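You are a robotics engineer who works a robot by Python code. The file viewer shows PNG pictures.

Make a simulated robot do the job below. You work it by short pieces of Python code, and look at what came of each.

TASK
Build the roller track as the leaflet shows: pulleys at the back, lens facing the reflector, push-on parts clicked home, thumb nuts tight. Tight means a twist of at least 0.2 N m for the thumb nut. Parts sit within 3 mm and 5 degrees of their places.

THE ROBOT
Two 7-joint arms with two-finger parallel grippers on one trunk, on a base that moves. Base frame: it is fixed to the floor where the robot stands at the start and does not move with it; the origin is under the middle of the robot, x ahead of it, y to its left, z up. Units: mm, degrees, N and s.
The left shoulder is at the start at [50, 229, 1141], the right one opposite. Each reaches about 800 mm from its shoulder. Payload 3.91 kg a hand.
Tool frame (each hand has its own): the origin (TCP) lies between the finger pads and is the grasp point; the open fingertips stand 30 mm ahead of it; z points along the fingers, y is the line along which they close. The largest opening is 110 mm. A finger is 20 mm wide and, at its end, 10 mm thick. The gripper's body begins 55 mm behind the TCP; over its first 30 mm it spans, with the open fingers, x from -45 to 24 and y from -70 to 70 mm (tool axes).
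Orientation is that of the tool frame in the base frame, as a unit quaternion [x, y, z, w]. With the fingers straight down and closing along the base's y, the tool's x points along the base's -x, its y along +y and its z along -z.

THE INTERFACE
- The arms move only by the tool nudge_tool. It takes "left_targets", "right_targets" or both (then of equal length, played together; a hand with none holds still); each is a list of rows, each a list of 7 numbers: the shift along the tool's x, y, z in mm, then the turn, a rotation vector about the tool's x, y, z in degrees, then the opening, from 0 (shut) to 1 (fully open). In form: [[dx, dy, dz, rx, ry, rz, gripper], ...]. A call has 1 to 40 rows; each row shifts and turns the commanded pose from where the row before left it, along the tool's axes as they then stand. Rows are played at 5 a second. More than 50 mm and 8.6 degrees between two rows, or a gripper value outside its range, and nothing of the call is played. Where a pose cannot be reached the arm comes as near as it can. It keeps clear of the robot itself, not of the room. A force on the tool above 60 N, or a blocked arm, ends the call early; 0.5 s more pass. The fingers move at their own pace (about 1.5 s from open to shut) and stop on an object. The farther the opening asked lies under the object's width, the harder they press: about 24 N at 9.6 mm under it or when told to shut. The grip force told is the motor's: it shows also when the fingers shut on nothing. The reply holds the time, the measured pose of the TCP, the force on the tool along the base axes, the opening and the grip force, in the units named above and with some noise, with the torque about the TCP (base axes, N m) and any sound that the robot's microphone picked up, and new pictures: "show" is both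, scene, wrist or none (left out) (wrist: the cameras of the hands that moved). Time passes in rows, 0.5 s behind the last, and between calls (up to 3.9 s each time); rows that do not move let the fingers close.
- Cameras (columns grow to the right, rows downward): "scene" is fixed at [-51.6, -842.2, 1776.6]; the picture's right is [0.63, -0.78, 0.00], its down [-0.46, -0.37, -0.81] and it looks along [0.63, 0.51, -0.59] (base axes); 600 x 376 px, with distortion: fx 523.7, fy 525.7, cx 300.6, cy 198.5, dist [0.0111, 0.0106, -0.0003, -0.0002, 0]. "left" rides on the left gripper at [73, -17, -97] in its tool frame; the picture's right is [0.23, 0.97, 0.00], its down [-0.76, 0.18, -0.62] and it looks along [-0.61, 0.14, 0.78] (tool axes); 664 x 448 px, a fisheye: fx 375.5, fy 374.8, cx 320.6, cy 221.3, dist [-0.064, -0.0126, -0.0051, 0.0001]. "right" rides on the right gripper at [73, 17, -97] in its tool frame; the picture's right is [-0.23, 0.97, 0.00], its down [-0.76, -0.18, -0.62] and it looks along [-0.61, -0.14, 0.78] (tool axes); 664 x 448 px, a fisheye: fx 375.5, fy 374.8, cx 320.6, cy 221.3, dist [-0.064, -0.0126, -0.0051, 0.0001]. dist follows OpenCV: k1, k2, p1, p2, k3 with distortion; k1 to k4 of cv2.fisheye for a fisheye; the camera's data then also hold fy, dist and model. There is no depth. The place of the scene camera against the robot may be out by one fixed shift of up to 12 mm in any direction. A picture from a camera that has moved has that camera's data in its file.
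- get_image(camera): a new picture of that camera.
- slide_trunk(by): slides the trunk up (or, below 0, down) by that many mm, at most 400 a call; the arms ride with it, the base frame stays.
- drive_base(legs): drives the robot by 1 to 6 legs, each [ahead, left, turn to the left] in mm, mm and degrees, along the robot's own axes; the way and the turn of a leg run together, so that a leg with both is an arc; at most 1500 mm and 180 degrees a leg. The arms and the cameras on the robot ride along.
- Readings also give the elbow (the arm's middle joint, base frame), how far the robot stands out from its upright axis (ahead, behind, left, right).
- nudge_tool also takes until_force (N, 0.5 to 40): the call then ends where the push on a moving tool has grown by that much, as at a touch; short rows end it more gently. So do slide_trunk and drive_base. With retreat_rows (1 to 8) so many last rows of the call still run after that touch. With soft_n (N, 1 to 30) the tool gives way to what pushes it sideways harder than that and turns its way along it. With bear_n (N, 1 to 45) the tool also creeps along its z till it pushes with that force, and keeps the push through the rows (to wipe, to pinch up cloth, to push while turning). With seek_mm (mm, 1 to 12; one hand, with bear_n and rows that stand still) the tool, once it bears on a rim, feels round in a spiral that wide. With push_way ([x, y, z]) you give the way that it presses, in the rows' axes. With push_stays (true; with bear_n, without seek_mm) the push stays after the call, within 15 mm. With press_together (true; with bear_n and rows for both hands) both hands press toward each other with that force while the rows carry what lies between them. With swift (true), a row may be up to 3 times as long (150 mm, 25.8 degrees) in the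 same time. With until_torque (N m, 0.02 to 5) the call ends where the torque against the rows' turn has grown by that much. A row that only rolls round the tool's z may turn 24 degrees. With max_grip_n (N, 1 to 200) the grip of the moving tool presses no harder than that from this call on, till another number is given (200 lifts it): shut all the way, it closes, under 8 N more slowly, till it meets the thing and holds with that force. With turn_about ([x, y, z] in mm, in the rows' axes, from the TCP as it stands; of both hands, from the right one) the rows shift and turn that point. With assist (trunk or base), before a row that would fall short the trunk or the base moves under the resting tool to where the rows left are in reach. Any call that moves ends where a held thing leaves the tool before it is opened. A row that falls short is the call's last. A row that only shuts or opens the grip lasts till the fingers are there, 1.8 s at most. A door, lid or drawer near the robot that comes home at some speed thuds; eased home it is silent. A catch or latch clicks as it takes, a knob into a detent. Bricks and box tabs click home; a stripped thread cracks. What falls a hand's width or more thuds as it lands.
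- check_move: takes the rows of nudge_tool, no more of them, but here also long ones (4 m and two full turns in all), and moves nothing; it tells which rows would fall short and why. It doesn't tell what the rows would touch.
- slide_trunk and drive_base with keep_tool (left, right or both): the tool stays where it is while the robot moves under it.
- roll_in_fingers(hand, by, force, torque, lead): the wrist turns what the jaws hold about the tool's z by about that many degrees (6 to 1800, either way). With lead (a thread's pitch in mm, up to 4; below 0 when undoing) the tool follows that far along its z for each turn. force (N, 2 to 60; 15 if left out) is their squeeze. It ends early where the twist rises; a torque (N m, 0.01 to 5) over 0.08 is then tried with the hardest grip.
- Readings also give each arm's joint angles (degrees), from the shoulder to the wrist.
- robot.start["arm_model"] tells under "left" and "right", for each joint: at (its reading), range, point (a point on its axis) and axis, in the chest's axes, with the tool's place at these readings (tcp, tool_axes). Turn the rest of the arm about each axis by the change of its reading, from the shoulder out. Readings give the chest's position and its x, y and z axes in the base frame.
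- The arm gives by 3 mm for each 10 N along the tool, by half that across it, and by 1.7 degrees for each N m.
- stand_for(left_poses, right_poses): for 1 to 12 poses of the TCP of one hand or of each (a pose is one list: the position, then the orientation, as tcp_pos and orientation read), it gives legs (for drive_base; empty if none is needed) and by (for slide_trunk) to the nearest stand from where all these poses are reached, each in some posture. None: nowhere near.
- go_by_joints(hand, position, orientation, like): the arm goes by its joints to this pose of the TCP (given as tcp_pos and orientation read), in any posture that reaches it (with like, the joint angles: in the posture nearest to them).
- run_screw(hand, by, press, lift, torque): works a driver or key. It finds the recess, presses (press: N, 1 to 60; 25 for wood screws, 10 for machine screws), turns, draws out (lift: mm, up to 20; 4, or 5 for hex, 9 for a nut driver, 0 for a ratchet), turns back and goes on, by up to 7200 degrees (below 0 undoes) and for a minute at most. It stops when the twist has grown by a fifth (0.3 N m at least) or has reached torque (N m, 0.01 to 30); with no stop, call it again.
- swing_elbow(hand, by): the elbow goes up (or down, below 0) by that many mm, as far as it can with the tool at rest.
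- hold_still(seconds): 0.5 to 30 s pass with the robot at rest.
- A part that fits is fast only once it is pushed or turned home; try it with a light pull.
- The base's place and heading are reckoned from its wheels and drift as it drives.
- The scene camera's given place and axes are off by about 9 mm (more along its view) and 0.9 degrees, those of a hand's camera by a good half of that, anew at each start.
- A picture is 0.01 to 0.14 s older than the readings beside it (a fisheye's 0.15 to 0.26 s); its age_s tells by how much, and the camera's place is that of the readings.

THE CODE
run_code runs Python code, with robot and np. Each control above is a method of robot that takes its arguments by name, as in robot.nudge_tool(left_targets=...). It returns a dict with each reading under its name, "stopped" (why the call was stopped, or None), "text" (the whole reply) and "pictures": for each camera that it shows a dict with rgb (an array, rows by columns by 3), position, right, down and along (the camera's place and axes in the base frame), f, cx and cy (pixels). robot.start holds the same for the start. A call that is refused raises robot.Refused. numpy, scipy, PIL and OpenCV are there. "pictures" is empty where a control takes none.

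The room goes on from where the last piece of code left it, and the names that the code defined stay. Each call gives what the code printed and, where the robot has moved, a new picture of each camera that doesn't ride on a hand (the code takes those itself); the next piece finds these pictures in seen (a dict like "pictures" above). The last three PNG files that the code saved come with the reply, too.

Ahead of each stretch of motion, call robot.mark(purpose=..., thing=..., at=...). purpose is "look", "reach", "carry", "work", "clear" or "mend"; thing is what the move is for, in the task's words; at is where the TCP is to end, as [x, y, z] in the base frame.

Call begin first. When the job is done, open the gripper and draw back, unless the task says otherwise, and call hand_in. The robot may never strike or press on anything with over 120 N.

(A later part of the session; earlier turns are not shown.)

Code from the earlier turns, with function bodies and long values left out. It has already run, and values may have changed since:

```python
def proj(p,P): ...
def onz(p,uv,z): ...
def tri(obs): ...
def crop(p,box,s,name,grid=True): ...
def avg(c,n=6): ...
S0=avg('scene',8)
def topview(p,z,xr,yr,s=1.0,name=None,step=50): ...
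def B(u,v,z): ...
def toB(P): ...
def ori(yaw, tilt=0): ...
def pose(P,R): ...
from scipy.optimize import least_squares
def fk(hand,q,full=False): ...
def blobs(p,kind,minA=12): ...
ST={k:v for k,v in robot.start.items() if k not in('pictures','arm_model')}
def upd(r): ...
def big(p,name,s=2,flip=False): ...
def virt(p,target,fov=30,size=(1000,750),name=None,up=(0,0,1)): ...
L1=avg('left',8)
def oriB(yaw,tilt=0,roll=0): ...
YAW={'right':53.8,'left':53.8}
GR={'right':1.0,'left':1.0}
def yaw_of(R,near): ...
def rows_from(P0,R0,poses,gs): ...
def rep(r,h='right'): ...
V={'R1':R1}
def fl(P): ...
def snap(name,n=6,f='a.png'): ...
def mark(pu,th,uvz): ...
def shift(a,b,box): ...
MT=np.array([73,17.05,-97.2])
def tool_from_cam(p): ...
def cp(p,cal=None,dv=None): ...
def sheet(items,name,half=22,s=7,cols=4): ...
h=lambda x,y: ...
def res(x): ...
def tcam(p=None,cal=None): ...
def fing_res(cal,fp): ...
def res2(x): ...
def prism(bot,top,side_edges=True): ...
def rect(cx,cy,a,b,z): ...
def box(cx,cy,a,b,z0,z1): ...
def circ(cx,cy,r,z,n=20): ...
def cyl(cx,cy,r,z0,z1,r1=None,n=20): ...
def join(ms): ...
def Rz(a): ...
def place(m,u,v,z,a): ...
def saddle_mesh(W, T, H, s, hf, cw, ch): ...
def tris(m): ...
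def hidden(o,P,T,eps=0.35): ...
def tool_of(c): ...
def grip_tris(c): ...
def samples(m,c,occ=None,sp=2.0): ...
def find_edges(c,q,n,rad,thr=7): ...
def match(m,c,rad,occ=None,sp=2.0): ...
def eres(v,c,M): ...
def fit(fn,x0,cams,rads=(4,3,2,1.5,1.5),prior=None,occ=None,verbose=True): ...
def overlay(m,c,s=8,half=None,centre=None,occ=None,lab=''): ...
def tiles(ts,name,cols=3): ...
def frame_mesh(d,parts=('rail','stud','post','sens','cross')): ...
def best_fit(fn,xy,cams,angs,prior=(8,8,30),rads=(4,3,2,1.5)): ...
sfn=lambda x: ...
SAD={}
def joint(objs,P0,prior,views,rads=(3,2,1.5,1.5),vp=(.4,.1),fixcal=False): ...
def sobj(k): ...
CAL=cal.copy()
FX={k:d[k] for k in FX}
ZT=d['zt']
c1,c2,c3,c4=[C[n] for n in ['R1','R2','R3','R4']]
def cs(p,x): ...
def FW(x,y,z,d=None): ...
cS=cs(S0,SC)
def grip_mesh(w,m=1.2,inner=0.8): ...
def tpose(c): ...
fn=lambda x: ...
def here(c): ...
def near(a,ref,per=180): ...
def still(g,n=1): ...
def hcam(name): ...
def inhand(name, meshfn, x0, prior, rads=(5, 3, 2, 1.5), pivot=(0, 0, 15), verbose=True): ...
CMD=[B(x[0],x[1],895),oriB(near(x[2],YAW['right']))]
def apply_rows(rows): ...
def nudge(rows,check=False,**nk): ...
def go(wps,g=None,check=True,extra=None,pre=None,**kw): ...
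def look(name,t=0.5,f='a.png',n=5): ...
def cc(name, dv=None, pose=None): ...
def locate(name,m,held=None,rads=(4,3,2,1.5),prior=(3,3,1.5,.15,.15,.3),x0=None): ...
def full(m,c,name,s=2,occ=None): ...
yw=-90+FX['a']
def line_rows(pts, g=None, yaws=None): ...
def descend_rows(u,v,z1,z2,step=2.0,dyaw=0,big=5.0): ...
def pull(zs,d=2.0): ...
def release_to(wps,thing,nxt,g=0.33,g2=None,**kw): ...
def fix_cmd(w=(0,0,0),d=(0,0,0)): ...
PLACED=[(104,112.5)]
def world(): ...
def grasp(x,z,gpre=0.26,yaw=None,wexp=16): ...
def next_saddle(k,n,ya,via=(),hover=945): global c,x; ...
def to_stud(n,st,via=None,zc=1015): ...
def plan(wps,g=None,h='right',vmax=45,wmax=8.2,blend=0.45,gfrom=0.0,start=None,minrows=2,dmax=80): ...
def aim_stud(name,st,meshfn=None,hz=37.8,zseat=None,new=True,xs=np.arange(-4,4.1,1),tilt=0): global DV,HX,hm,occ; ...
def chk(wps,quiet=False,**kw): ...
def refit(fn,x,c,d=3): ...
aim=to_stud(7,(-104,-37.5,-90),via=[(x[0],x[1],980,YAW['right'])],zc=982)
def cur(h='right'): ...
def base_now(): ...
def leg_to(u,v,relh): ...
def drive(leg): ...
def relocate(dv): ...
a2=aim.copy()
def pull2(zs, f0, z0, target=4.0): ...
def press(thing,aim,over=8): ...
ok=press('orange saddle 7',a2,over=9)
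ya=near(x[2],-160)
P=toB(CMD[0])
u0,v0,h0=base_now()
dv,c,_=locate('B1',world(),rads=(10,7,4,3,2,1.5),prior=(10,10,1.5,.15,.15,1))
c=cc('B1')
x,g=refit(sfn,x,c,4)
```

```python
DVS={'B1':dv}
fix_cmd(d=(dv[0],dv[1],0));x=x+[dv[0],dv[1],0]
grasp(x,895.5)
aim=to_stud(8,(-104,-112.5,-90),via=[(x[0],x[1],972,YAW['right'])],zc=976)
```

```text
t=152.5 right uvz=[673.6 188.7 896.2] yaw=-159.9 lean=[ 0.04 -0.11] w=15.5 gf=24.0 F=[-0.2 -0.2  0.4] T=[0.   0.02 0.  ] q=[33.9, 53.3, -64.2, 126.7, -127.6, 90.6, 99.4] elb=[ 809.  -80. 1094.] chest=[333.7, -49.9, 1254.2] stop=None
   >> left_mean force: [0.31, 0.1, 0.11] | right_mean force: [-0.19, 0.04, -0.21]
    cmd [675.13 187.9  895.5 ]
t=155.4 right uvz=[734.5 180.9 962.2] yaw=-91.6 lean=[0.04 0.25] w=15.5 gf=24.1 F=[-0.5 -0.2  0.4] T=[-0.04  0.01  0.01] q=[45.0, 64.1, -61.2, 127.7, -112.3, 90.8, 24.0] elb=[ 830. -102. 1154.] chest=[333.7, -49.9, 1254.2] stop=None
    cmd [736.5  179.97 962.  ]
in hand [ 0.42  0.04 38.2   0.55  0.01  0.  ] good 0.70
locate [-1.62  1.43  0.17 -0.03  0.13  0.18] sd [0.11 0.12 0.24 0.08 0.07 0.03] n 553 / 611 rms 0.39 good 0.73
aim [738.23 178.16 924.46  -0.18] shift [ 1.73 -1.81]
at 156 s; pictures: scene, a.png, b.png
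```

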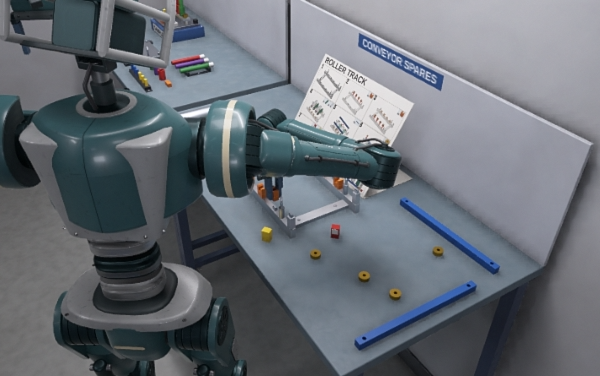

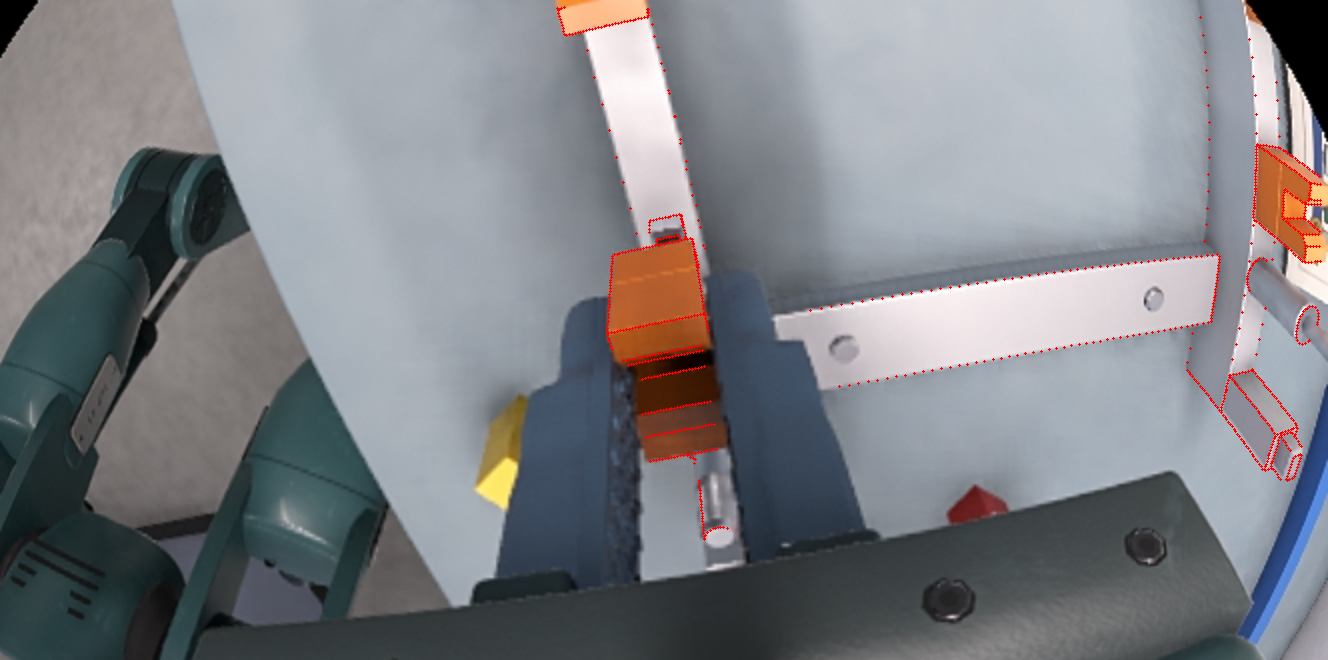

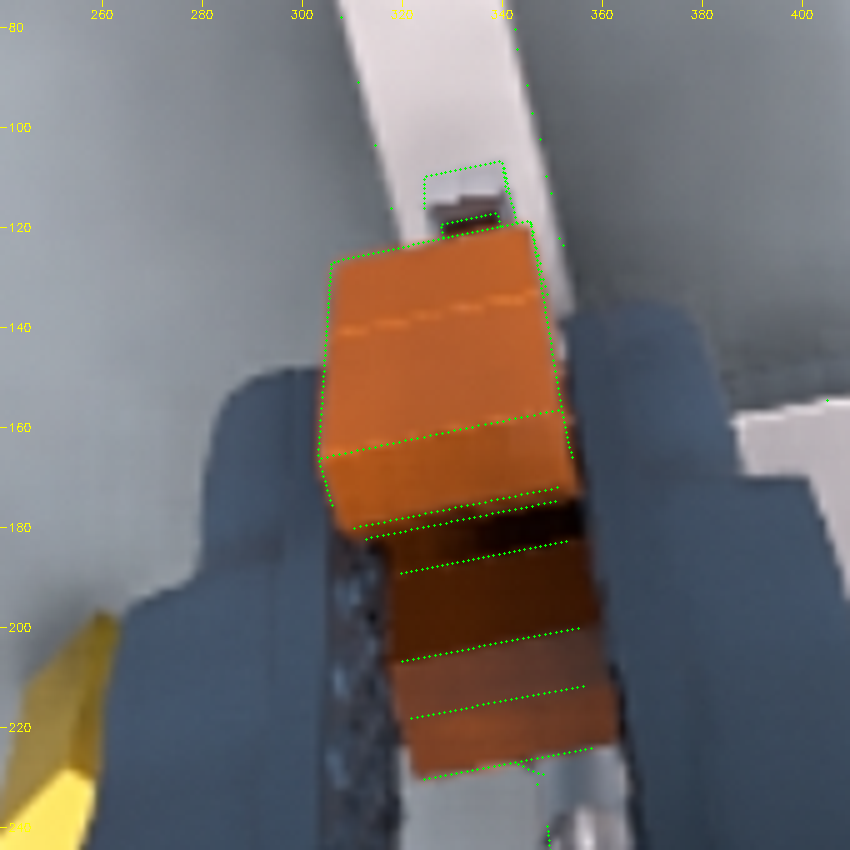

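```python
ok=press('orange saddle 8',aim);print(ok)
crop(L1,(175,85,395,300),5,'a.png');crop(S0,(165,95,275,170),10,'b.png')
```

```text
t=158.9 right uvz=[735.9 179.  924.4] yaw=-91.6 lean=[0.07 0.09] w=15.5 gf=24.1 F=[-1.  -4.6 23.1] T=[-0.1   0.08 -0.01] q=[41.1, 63.1, -63.7, 124.2, -117.3, 86.1, 22.6] elb=[ 827. -105. 1144.] chest=[332.3, -50.2, 1256.0] stop=None
   >> heard: snap
    cmd [738.23 178.16 916.46]
t=159.8 right uvz=[736.  179.1 924.3] yaw=-91.6 lean=[-0.02  0.16] w=15.5 gf=24.2 F=[-0.3 -1.   2.7] T=[-0.    0.01  0.02] q=[41.1, 63.2, -63.6, 124.4, -117.2, 86.2, 22.7] elb=[ 827. -105. 1144.] chest=[332.8, -50.6, 1255.8] stop=None
   >> left_mean force: [0.28, -0.44, -0.33] | right_mean force: [-1.23, -0.29, 2.53]
    cmd [738.23 178.16 924.46]
t=160.5 right uvz=[736.  179.1 924.4] yaw=-91.6 lean=[-0.02  0.16] w=15.5 gf=24.0 F=[ 0.   0.9 -6.5] T=[ 0.03 -0.03  0.04] q=[41.1, 63.3, -63.6, 124.5, -117.2, 86.2, 22.8] elb=[ 827. -105. 1144.] chest=[333.3, -48.9, 1254.5] stop=None
   >> left_mean force: [-0.44, -0.08, -0.32] | right_mean force: [-0.27, 0.79, -4.77]
    cmd [738.23 178.16 927.  ]
pull -4.77 k 2.57125
True
at 161 s; pictures: scene, a.png, b.png
```

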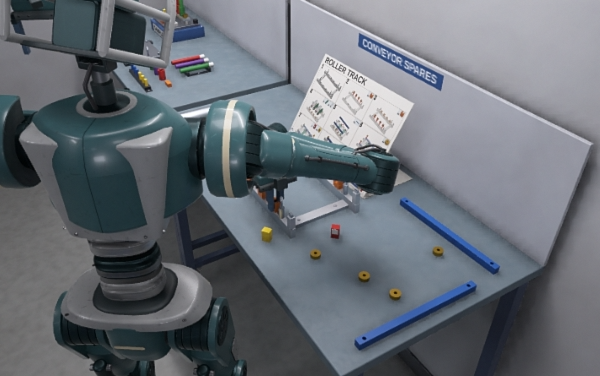

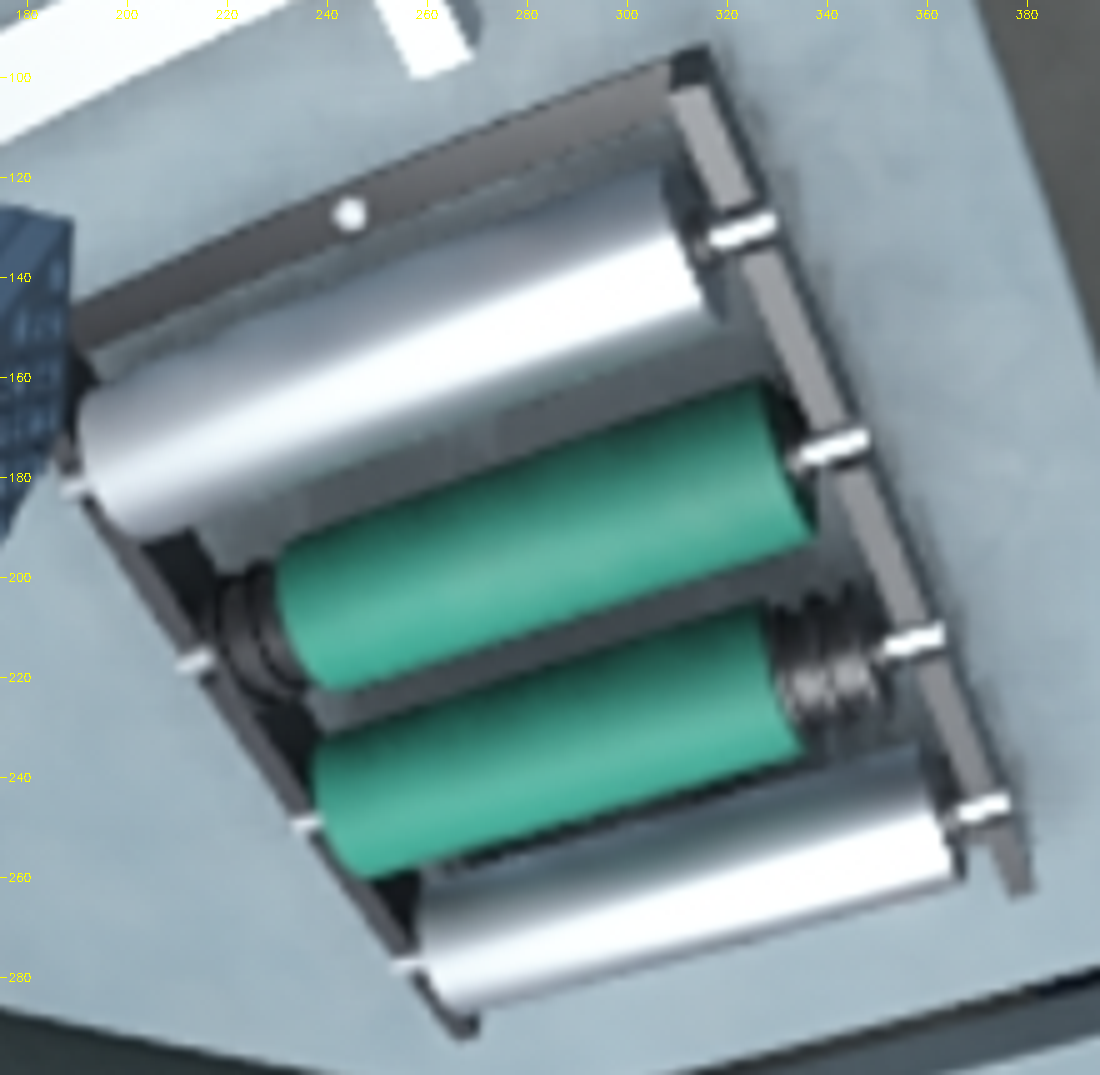

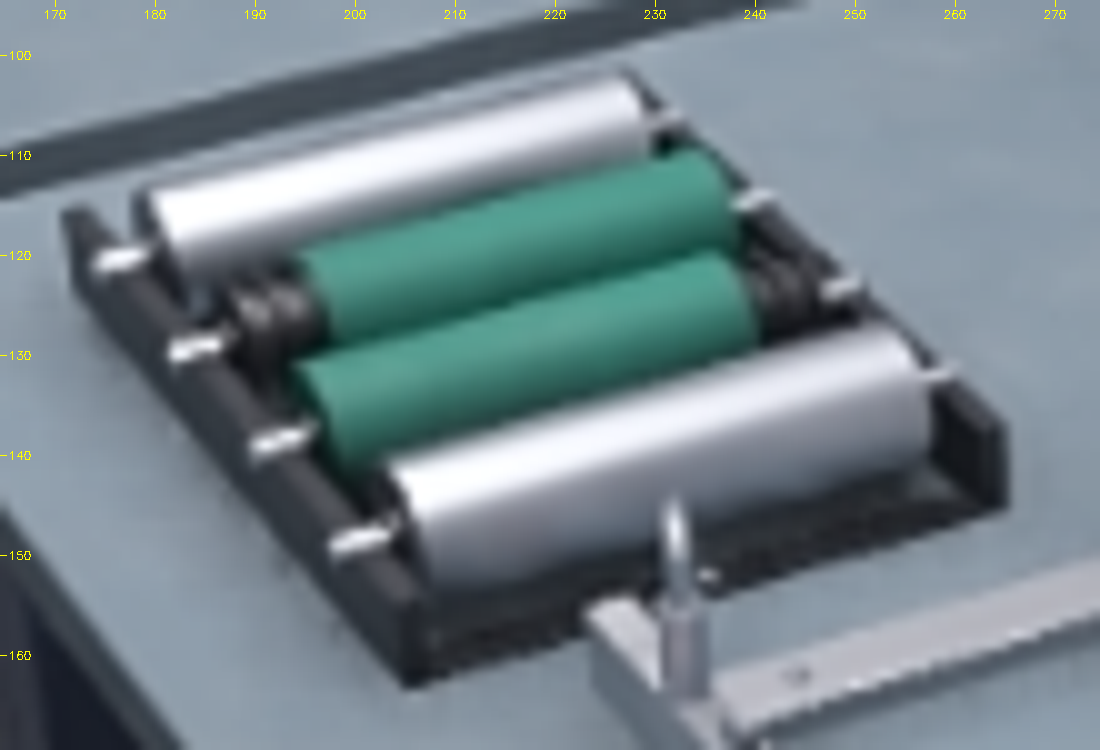

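```python
PLACED.append((-104,-112.5))
cL=cs(L1,np.zeros(6))
pts=[(FW(-60,165,869),h(443,158)),(FW(60,165,869),h(304,231)),(FW(-112,209.5,886.4),(269,96.3)),(FW(-96,209.5,886.4),(257.5,100.3))]
s=least_squares(lambda x:np.r_[(proj(cs(L1,x),[a for a,b in pts])-[b for a,b in pts]).ravel()/.5,x[:3]/4,x[3:]/.5],np.zeros(6));print(s.x,s.fun[:8]);cL=cs(L1,s.x)
for a,b in [((329.5,129),(197.8,149.3)),((348.3,171.6),(189.6,139.5)),((363.3,211),(181.5,130)),((376,245),(174,121)),((187,182.3),(259.5,132)),((210,217.5),(250.5,123)),((233,249.5),(242,114)),((253,278),(233,106))]:
    print(tri([(cL,a),(cS,b)]),onz(cL,a,890))
for sh in [(400,420,45),(390,400,40)]:
    print(sh,np.array(sh[:2])+(Rz(sh[2])@[50,-229,0])[:2])
print(toB(cur('left')[0]),ST['stands out'])
```

```text
[ 4.05 -1.59 -1.93 -0.19 -0.13 -0.38] [-0.    0.06  0.33 -0.41 -0.4  -0.5  -0.03  0.78]
(array([687.  , 575.7 , 887.64]), [0.76, 0.76]) [[687.34 574.45 890.  ]]
(array([688.51, 645.37, 888.06]), [0.18, 0.18]) [[688.36 644.18 890.  ]]
(array([691.72, 719.07, 886.86]), [0.89, 0.89]) [[691.99 716.33 890.  ]]
(array([695.34, 793.93, 885.03]), [1.13, 1.13]) [[695.42 788.78 890.  ]]
(array([909.09, 565.93, 887.23]), [2.19, 2.19]) [[909.86 565.03 890.  ]]
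(array([912.98, 636.8 , 886.67]), [1.79, 1.79]) [[912.9  635.23 890.  ]]
(array([917.18, 710.53, 885.62]), [0.06, 0.06]) [[914.18 707.37 890.  ]]
(array([919.94, 784.03, 884.91]), [0.99, 0.99]) [[917.67 779.81 890.  ]]
(400, 420, 45) [597.28 293.43]
(390, 400, 40) [575.5  256.72]
[ 347.43  560.84 1314.9 ] [465.0, 295.0, 529.0, 566.0]
at 161 s; pictures: none, as the robot has not moved
```

```python
fix_cmd((0,0,.15),(-1.3,.9,0));P=toB(CMD[0])
mark('clear','orange saddle 8',(P[0],P[1],1020));nudge([[0,0,1.5,0,0,0,.33],[0,0,0,0,0,0,.33]])
go([(P[0],P[1],975,yw),(P[0],P[1]+25,1025,-60)],dmax=15)
mark('reach','steel roller 1',(798,570,907))
drive(leg_to(405,475,34))
go([(738,600,1030,-2)],g=0.56)
c=look('K0');dv,c,_=locate('K0',world(),rads=(14,10,7,4,3,2,1.5),prior=(15,15,1.5,.15,.15,1.5));full(world(),c,'b.png');
```

```text
t=161.1 right uvz=[736.3 179.3 924.9] yaw=-91.6 lean=[-0.02  0.16] w=36.9 gf=0.0 F=[-0.3  0.5 -0.5] T=[ 0.02 -0.03  0.01] q=[41.1, 63.3, -63.6, 124.5, -117.2, 86.2, 22.7] elb=[ 828. -108. 1145.] chest=[333.0, -49.0, 1254.8] stop=None
    cmd [736.93 179.06 925.5 ]
t=162.8 right uvz=[ 737.3  203.2 1025.2] yaw=-59.7 lean=[-0.25 -0.03] w=36.9 gf=0.0 F=[ 0.3  0.2 -0.5] T=[-0.02 -0.02  0.01] q=[56.2, 60.7, -59.7, 126.7, -102.7, 99.4, -5.7] elb=[ 840.  -76. 1171.] chest=[332.9, -48.9, 1254.9] stop=None
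    cmd [ 736.93  204.06 1025.  ]
t=166.2 right uvz=[ 842.2  475.7 1024.8] yaw=-79.7 lean=[-0.16 -0.04] w=36.9 gf=0.1 F=[-0.5 -0.5  0.3] T=[-0.03 -0.01  0.01] q=[56.1, 60.7, -59.7, 126.7, -102.7, 99.3, -5.6] elb=[ 847.  178. 1171.] chest=[541.4, 322.7, 1255.4] stop=None
   >> left_mean force: [0.17, -0.41, -0.19] | right_mean force: [-0.16, 0.16, -0.06]
   base [412.81 475.51  34.  ] cmd [ 844.3   474.08 1025.  ] stopped None
t=169.7 right uvz=[ 734.3  598.9 1030.4] yaw=-1.8 lean=[-0.21 -0.15] w=61.7 gf=0.0 F=[-0.   0.4  0.5] T=[ 0.03 -0.02 -0.01] q=[71.2, 31.5, -78.0, 123.0, -102.2, 100.2, -55.5] elb=[ 880.  339. 1173.] chest=[541.5, 322.7, 1255.5] stop=None
    cmd [ 738.  600. 1030.]
locate [-2.42 -1.41 -1.15 -0.14  0.05 -0.11] sd [0.29 0.26 0.51 0.07 0.08 0.04] n 767 / 837 rms 0.38 good 0.71
at 170 s; pictures: scene, a.png, b.png
```

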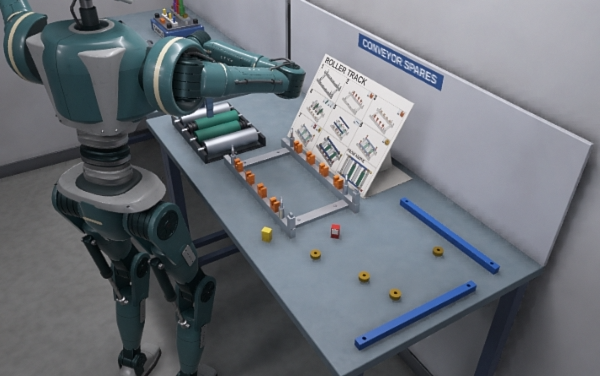

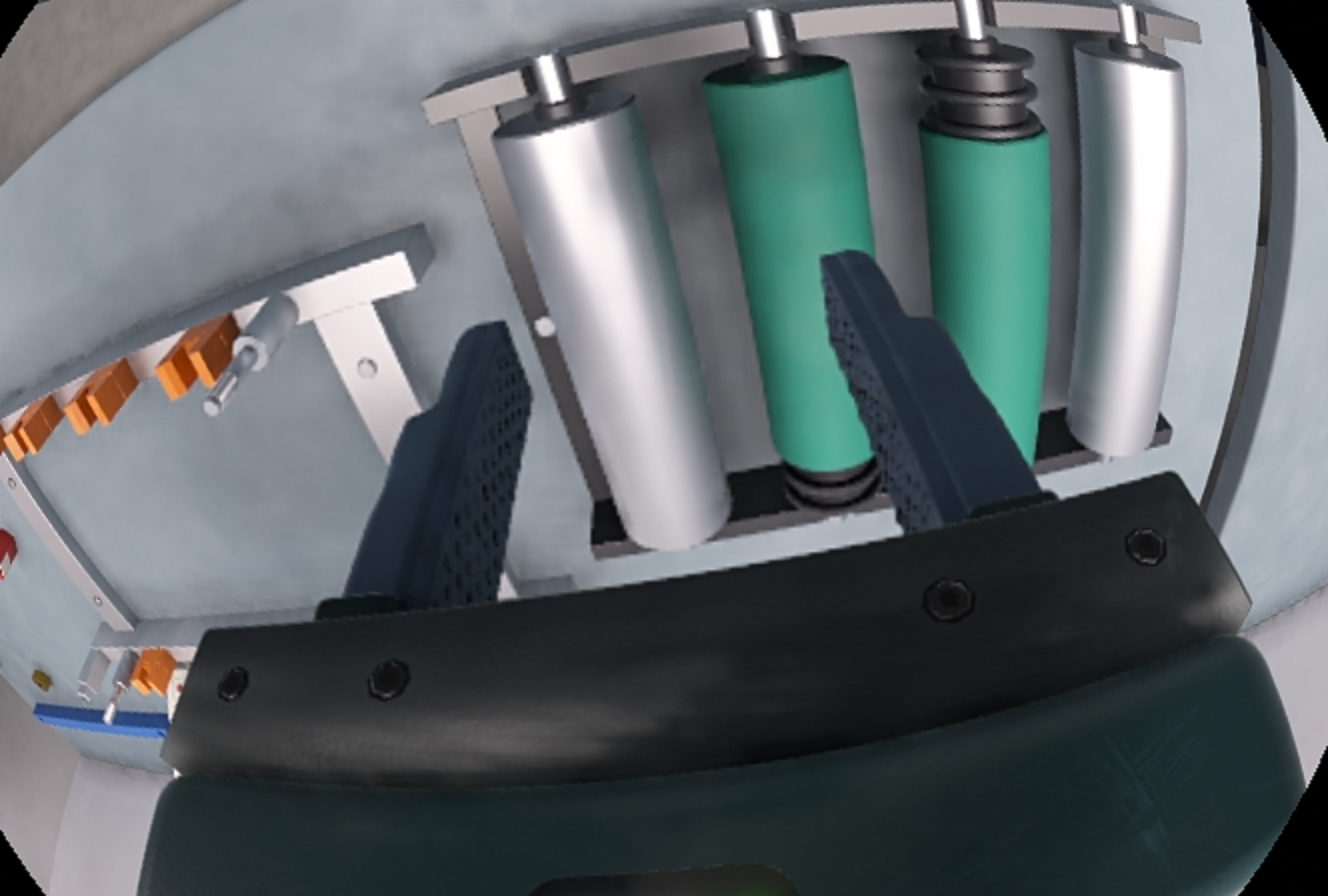

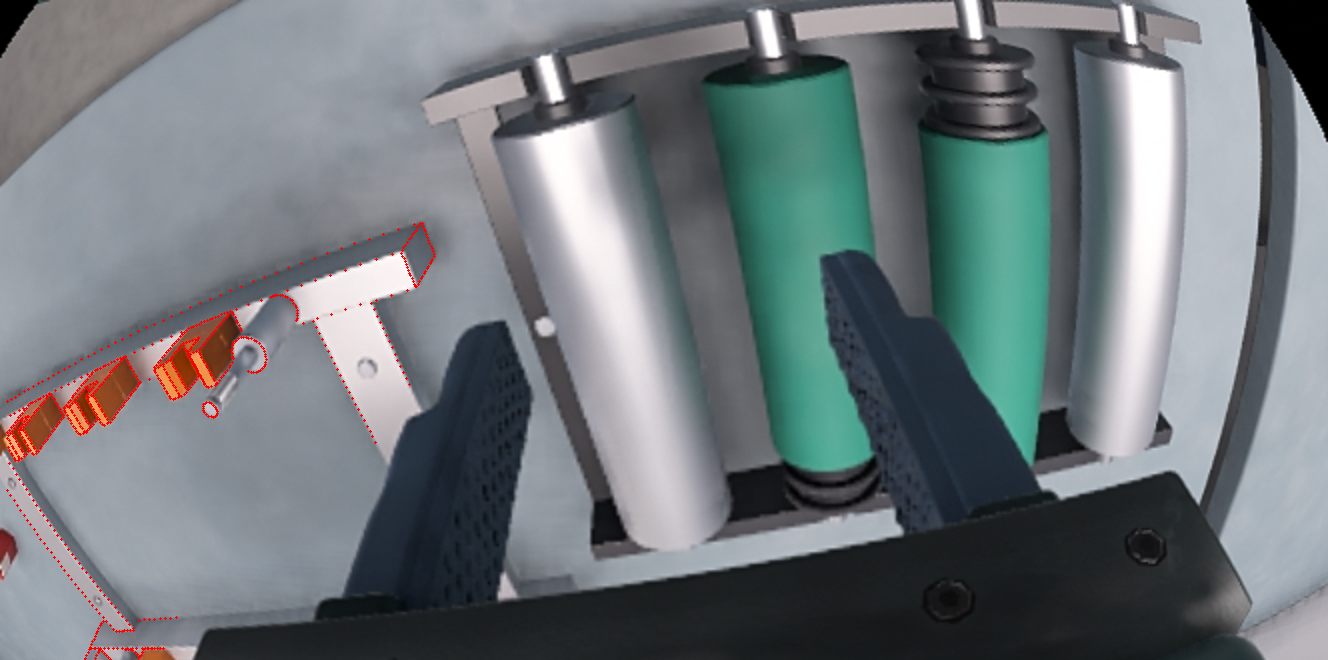

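```python
DVS['K0']=dv;cK=cc('K0',dv);fix_cmd((0,0,dv[5]),(dv[0],dv[1],-.5))
def xcyl(x0,x1,r,cam_local,n=24,ends=(True,True)):
    cy_,cz_=cam_local[1],cam_local[2];ph=np.arctan2(cz_,cy_);al=np.arccos(r/np.hypot(cy_,cz_))
    t=np.r_[ph+np.linspace(-al,al,n//2+1),ph+np.linspace(al,2*np.pi-al,n//2+1)[1:-1]]
    a=np.c_[np.full(n,x0),r*np.cos(t),r*np.sin(t)];b=a.copy();b[:,0]=x1;v,f,e=prism(a,b,False)
    e=(e[:n] if ends[0] else [])+(e[n:] if ends[1] else [])+[(0,n),(n//2,n+n//2)]
    return v,f,e
RD=dict(r=25,hl=90,cl=95,cr=9,al=112,ar=5,gl=62)
def roller_mesh(u,v,z,a,cam,kind=0,d=None):
    # kind 0 steel, +1 pulley toward +x, -1 pulley toward -x
    d=d or RD;cl=Rz(-a)@(cam-np.array([u,v,z]))
    x0=-d['gl'] if kind<0 else -d['hl'];x1=d['gl'] if kind>0 else d['hl']
    ms=[xcyl(x0,x1,d['r'],cl),xcyl(-d['cl'],-d['hl'],d['cr'],cl,12),xcyl(d['hl'],d['cl'],d['cr'],cl,12),xcyl(-d['al'],-d['cl'],d['ar'],cl,12),xcyl(d['cl'],d['al'],d['ar'],cl,12)]
    if kind: m=xcyl(min(kind*d['gl'],kind*d['hl']),max(kind*d['gl'],kind*d['hl']),22,cl);ms.append((m[0],m[1],[]))
    return place(join(ms),u,v,z,a)
KIND=[0,1,-1,0];RK=list(RD)
def rack(x,c): 
    d=dict(zip(RK,x[10:]));return join([roller_mesh(x[2*i],x[2*i+1],x[8],x[9],c['position'],KIND[i],d) for i in range(4)])
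x0=[798,570,801,641,804,713,807,785,887.5,-2.2]+[RD[k] for k in RK]
xr,g=fit(lambda x:rack(x,cK),x0,[cK],rads=(6,4,3,2,1.5),prior=[5]*8+[.05,2]+[3]*7)
m=rack(xr,cK);full(m,cK,'a.png');tiles([overlay(m,cK,8,42,np.array(a)) for a in [(282,50),(388,42)]],'b.png')
tiles([crop(V['R2'],(520,0,650,40),8,None)],'c.png')
```

```text
fit [798.36 570.37 800.28 640.78 803.06 712.54 805.76 784.25 887.5   -2.04  24.35  89.12  94.37   8.23 109.91   2.25  61.9 ] sd [0.07 0.04 0.07 0.04 0.09 0.07 0.08 0.06 0.05 0.02 0.03 0.06 0.09 0.13 0.1  0.05 0.09] n 858 / 980 rms 0.42 good 0.67
at 170 s; pictures: a.png, b.png, c.png
```

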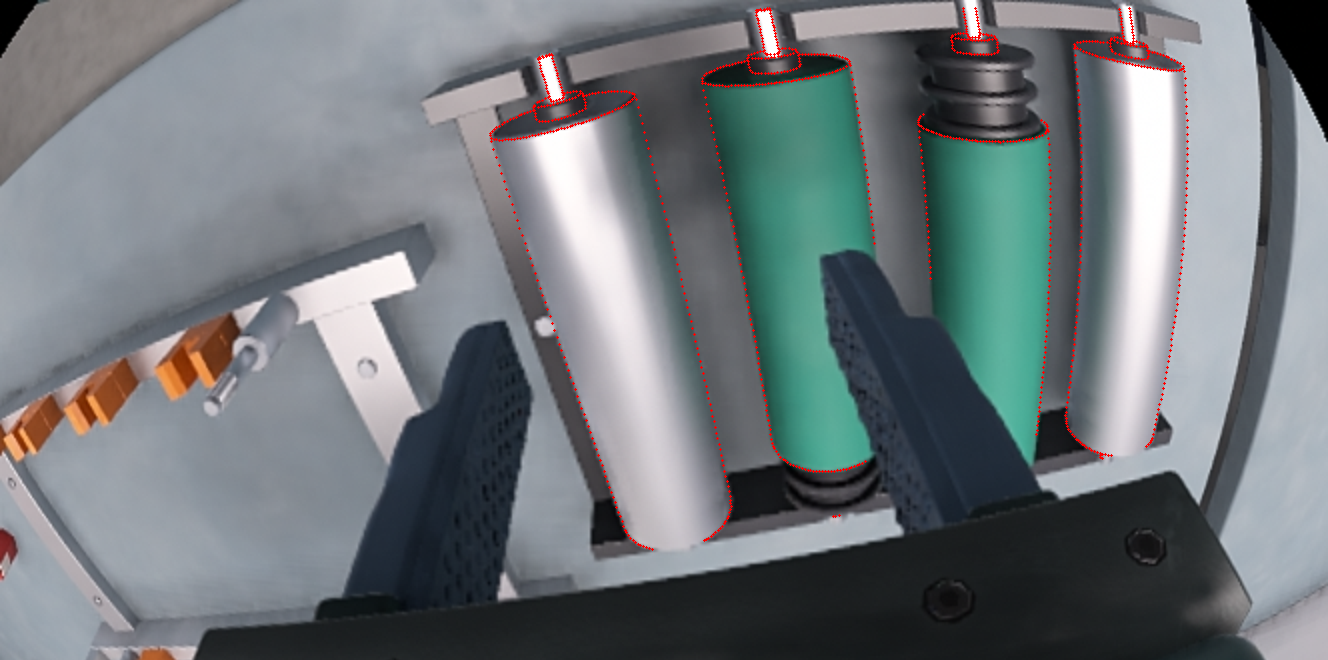

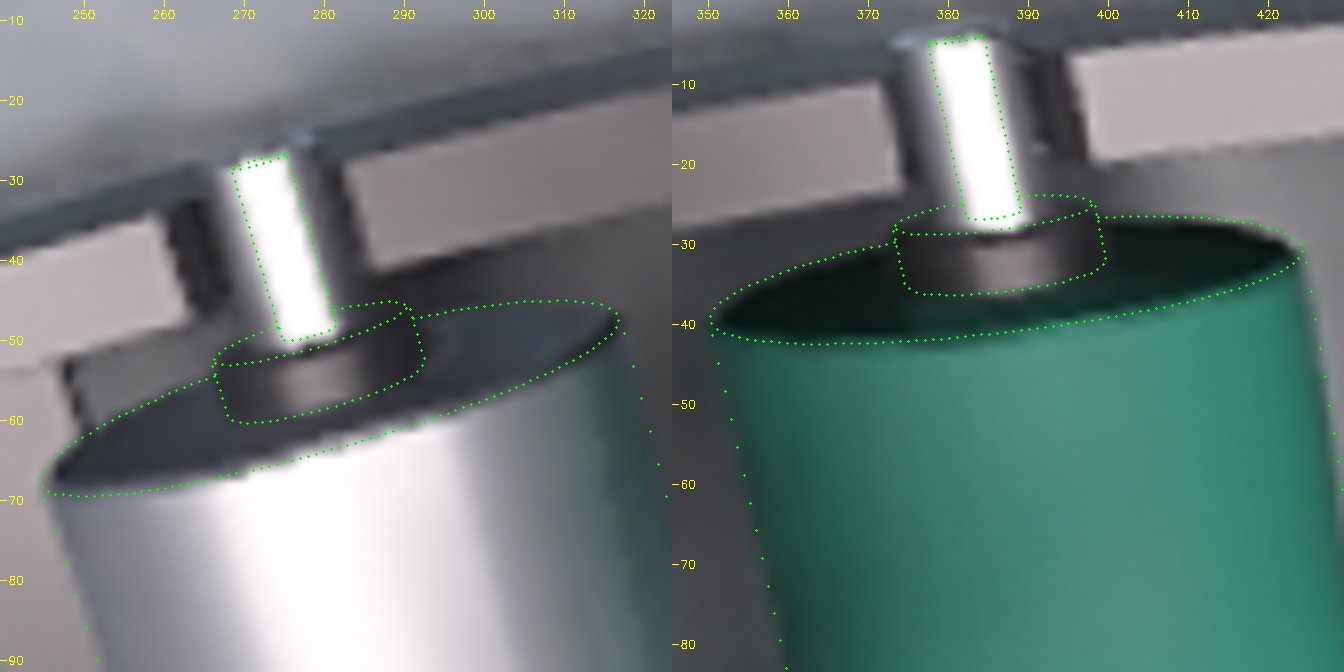

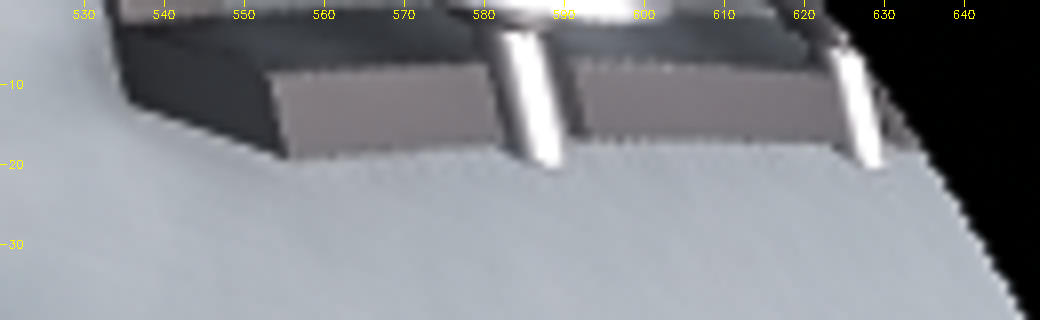

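```python
for z in (889,891,893):
    a=onz(c2,[(587.5,20.3),(628.5,20.5)],z);b=onz(cK,[(272,27.6),(381,4.4)],z);print(z,(a+b)/2,np.linalg.norm(a-b,axis=1))
RD.update(r=24.4,hl=89.3,cl=94.6,cr=8.2,al=110.5,ar=4.5,gl=62)
def fit2(fn,x0,cams,rads=(3,2,1.5,1.5),prior=None,occ=None):
    x=np.array(x0,float);x0=x.copy();pr=np.array(prior,float)
    for rad in rads:
        Ms=[match(fn(x,c),c,rad,occ) for c in cams]
        s=least_squares(lambda y:np.concatenate([eres(fn(y,c)[0],c,M)/.4 for c,M in zip(cams,Ms)]+[(y-x0)/pr]),x,loss='soft_l1',max_nfev=12);x=s.x
    e=s.fun[:-len(x)]*.4;print('fit',x,[len(M[0]) if M else 0 for M in Ms],'rms %.2f'%np.sqrt(np.mean(e*e)));return x
def roller_mesh(u,v,z,a,cam,kind=0,d=None):
    d=d or RD;cl=Rz(-a)@(cam-np.array([u,v,z]))
    x0=-d['gl'] if kind<0 else -d['hl'];x1=d['gl'] if kind>0 else d['hl']
    ms=[xcyl(x0,x1,d['r'],cl),xcyl(-d['cl'],-d['hl'],d['cr'],cl,12),xcyl(d['hl'],d['cl'],d['cr'],cl,12)]
    m=xcyl(-d['al'],d['al'],d['ar'],cl,12);ms.append((m[0],m[1],m[2][2:4]+m[2][14:16]))
    if kind: m=xcyl(min(kind*d['gl'],kind*d['hl']),max(kind*d['gl'],kind*d['hl']),22,cl);ms.append((m[0],m[1],[]))
    return place(join(ms),u,v,z,a)
dvA,cA,_=locate('A1',frame_mesh(FX),rads=(5,3,2,1.5))
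x0=list(xr[:10])+[RD[k] for k in RK]
xr2=fit2(rack,x0,[cK,c2,c1,cA],prior=[5]*8+[3,2]+[3]*5+[.01,3],occ=world())
xr3=fit2(rack,x0,[cK,c2,c1,cA,cL],prior=[5]*8+[3,2]+[3]*5+[.01,3],occ=world())
tiles([overlay(rack(xr2,c),c,6,55,np.array(a),occ=world()) for c,a in [(c2,(590,20)),(c1,(570,215)),(cA,(620,220)),(c1,(490,240))]],'a.png',2)
```

```text
889 [[799.76 570.23 889.  ]
 [802.02 640.86 889.  ]] [223.1  223.64]
891 [[799.35 569.57 891.  ]
 [801.59 639.63 891.  ]] [222.77 223.3 ]
893 [[798.94 568.91 893.  ]
 [801.16 638.4  893.  ]] [222.46 222.97]
locate [-0.97  0.95 -1.86 -0.11 -0.06  0.14] sd [0.22 0.31 0.24 0.08 0.13 0.07] n 225 / 317 rms 0.35 good 0.60
fit [798.9  570.27 800.89 640.85 803.63 712.87 806.39 784.98 886.38  -1.98  24.49  89.5   95.01   8.26 110.94   4.5   62.17] [749, 6, 45, 51] rms 0.35
fit [798.92 570.3  800.93 640.85 803.62 712.9  806.37 784.94 886.41  -1.97  24.49  89.58  95.11   8.26 111.13   4.5   62.12] [751, 6, 45, 50, 535] rms 0.35
at 170 s; pictures: a.png
```

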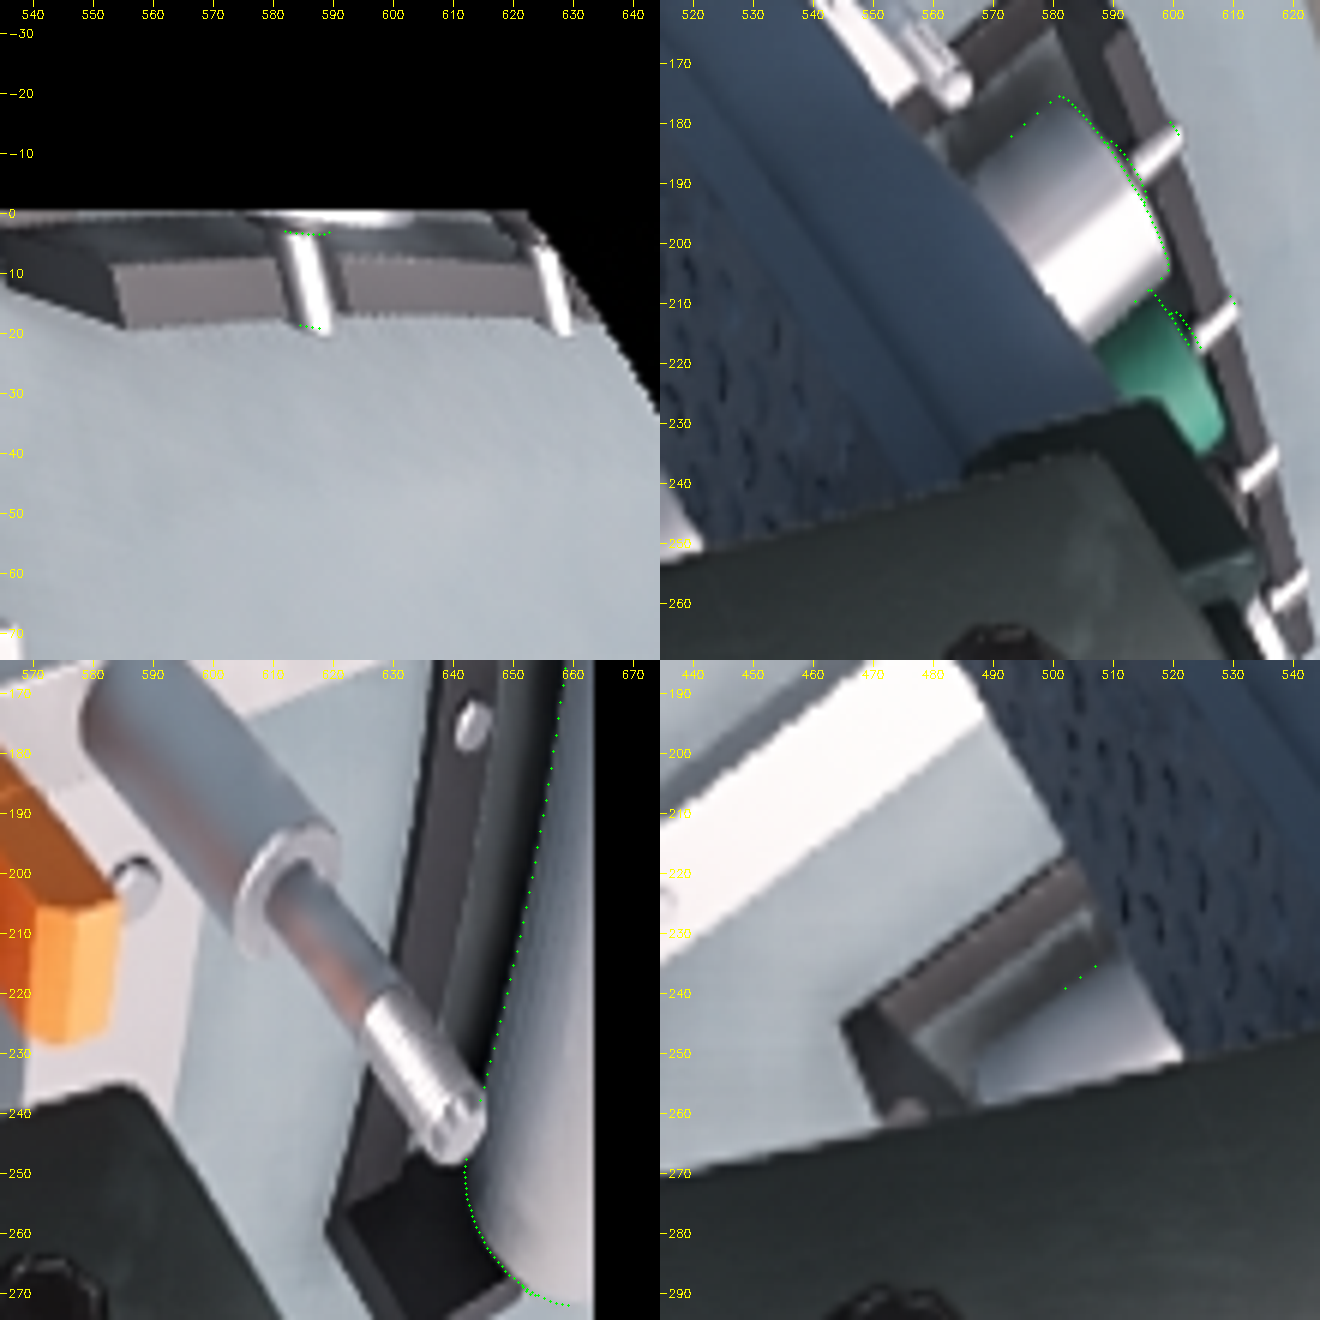

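```python
RD.update(r=24.5,hl=89.6,cl=95.05,cr=8.25,al=111.2,gl=62.1)
ROL=[[799.1,570.3],[801.15,640.85],[803.8,712.9],[806.55,784.95]];RZ=886.4;RA=-1.97;LEFT=[0,1,2,3];INF=[]
def rack_mesh(x):
    u,v,xi,xo,hl,zt=x;ms=[]
    for s in(1,-1):
        b=box(s*(xi+xo)/2,0,xo-xi,2*hl,ZT,zt);ms.append(b)
    return place(join(ms),u,v,0,RA)
def rollers(c): return [roller_mesh(*ROL[i],RZ,RA,c['position'],KIND[i]) for i in LEFT]+[roller_mesh(*FW(0,y,RZF),FX['a'],c['position'],k) for y,k in INF]
RZF=908
xk=fit2(lambda x,c:rack_mesh(x),[802.5,677,98,109,146,888],[cK,c2,c1,cA],rads=(6,4,3,2,1.5),prior=[5]*6,occ=join([world()]+rollers(cK)))
full(rack_mesh(xk),cK,'b.png',occ=join(rollers(cK)))
EXTRA=[rack_mesh(xk)]
ROLN=['steel roller 1','green roller 1','green roller 2','steel roller 2']
def pick_roller(i,ya,via=()):
    global AX
    u,v=ROL[i];mark('reach',ROLN[i],(u,v,906))
    go(list(via)+[(u,v,975,ya),(u,v,906,ya)],g=0.56,dmax=25)
    r=nudge(still(0,2));assert abs(r['right_grip_width']-49)<3
    LEFT.remove(i);n='K%d'%(i+1);c=look(n,0)
    held=xcyl(-95,95,25.5,MT+CAL[:3]-[0,0,20]);held=(held[0]+[0,0,20],held[1],held[2])
    W=join([world()]+rollers(c));dv,c,occ=locate(n,W,held,rads=(6,4,3,2,1.5));full(W,c,'a.png',occ=occ)
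    P,Rt=tool_of(c);AX=Rt.T@(np.array([u,v,RZ])-P);print('roller in hand',AX);return held
held=pick_roller(0,RA)
```

```text
fit [802.78 677.86  99.22 108.99 150.11 890.1 ] [193, 49, 64, 51] rms 0.32
t=171.7 right uvz=[799.  570.7 906.6] yaw=-1.7 lean=[-0.31 -0.28] w=61.7 gf=0.0 F=[0.5 0.1 0.3] T=[0.01 0.   0.01] q=[60.0, 40.5, -85.3, 112.3, -116.4, 85.0, -72.3] elb=[ 864.  283. 1135.] chest=[541.5, 322.9, 1255.5] stop=None
    cmd [799.1 570.3 906. ]
t=172.7 right uvz=[798.9 570.6 906.8] yaw=-1.7 lean=[-0.19 -0.26] w=47.9 gf=23.9 F=[-0.3  0.2  0.6] T=[-0.04  0.02 -0.02] q=[60.0, 40.5, -85.3, 112.3, -116.4, 85.0, -72.2] elb=[ 864.  283. 1135.] chest=[541.5, 322.8, 1255.5] stop=None
   >> left_mean force: [0.2, 0.03, -0.08] | right_mean force: [-0.19, -0.12, -0.05]
    cmd [799.1 570.3 906. ]
locate [-0.06 -0.17  0.01 -0.17  0.21 -0.07] sd [0.08 0.08 0.07 0.03 0.06 0.02] n 610 / 673 rms 0.44 good 0.71
roller in hand [-0.12  0.23 19.61]
at 173 s; pictures: scene, b.png, a.png
```

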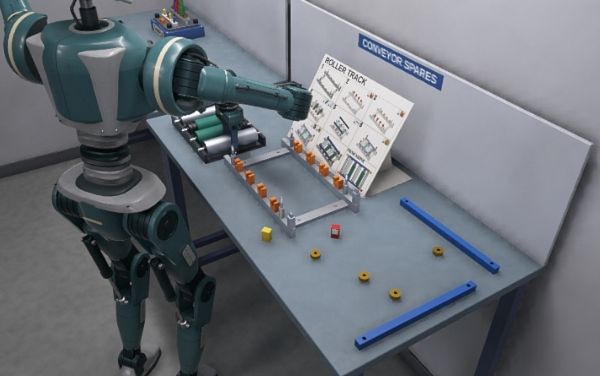

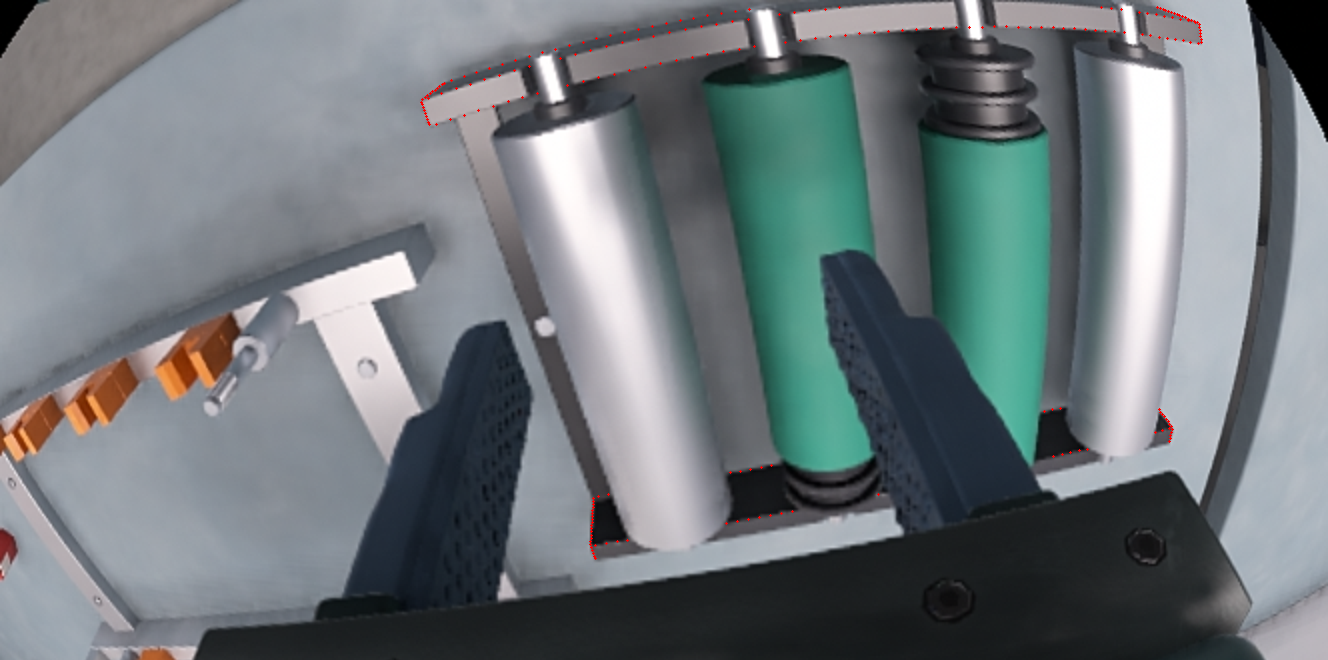

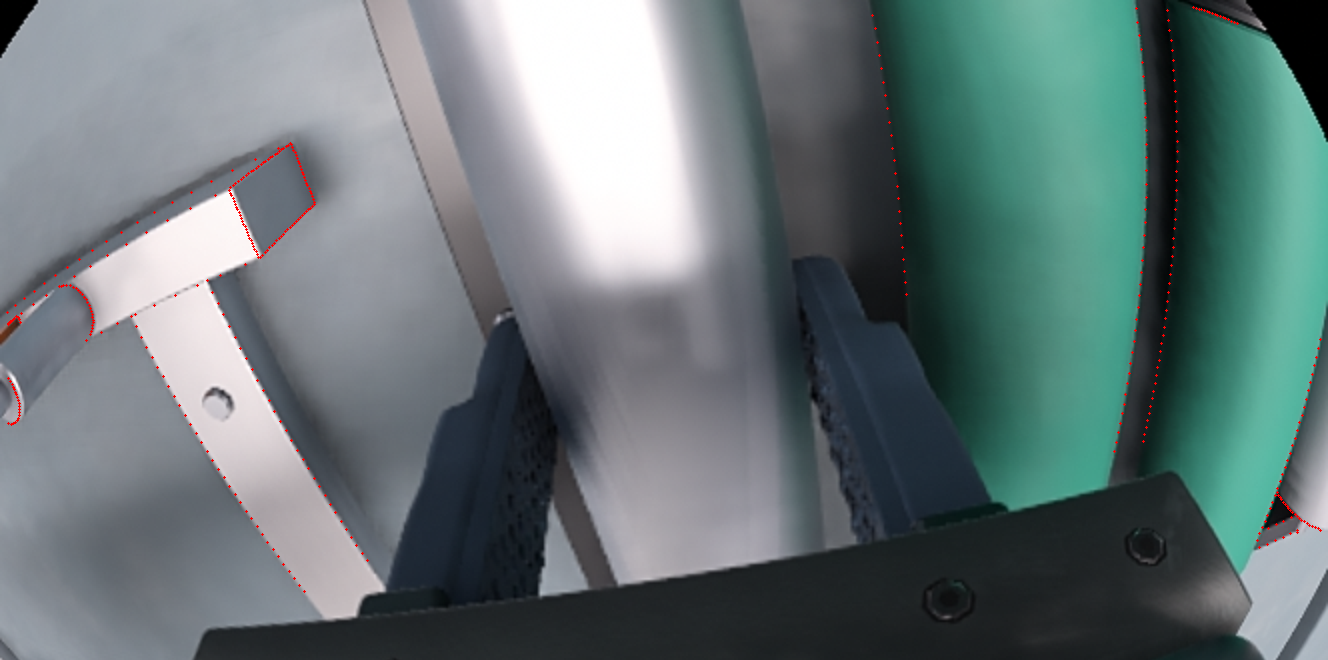

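```python
def carry_roller(i,y,via=None):
    T=FW(0,y,0);P=toB(CMD[0]);mark('carry',ROLN[i]+' into its saddles',(T[0],T[1],RZF+AX[2]))
    go((via or [(P[0],P[1],1025,YAW['right'])])+[(T[0],T[1],1025,FX['a']),(T[0],T[1],929+AX[2],FX['a'])],dmax=35)
    return aim_roller('Q%d'%i,y)
def aim_roller(n,y,new=True):
    global DV,F0
    c=look(n) if new else cc(n)
    F0=ST['right_mean force'];print('load',F0,toB(ST['right_torque']))
    W=join([world()]+rollers(c));dv,c,occ=locate(n,W,held,rads=(6,4,3,2,1.5));DV=dv
    P,Rt=tool_of(c);C0=P+Rt@(AX*[1,0,1]);a=np.degrees(np.arctan2(Rt[1,1],Rt[0,1]));full(W,c,'a.png',occ=occ)
    T=FW(0,y,RZF);Pc=toB(CMD[0]);aim=np.r_[Pc+T-C0,near(FX['a']-a,0,90)];print('aim',aim,'shift',(T-C0)[:2]);return aim
aim=carry_roller(0,112.5)
```

```text
t=175.1 right uvz=[848.9 403.3 949.6] yaw=-1.4 lean=[-0.1  -0.13] w=47.9 gf=24.3 F=[-0.5 -0.1 -3.7] T=[0. 0. 0.] q=[56.3, 76.3, -78.4, 127.6, -109.2, 78.2, -92.2] elb=[ 814.  114. 1210.] chest=[541.8, 322.6, 1255.5] stop=None
    cmd [848.12 401.29 948.61]
load [0.17, -0.19, -3.73] [ 0.02 -0.   -0.02]
locate [-0.27 -0.15  0.26 -0.05  0.05  0.13] sd [0.12 0.11 0.08 0.03 0.06 0.02] n 696 / 751 rms 0.34 good 0.79
aim [848.29 401.46 927.35  -0.13] shift [0.17 0.17]
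at 176 s; pictures: scene, a.png
```

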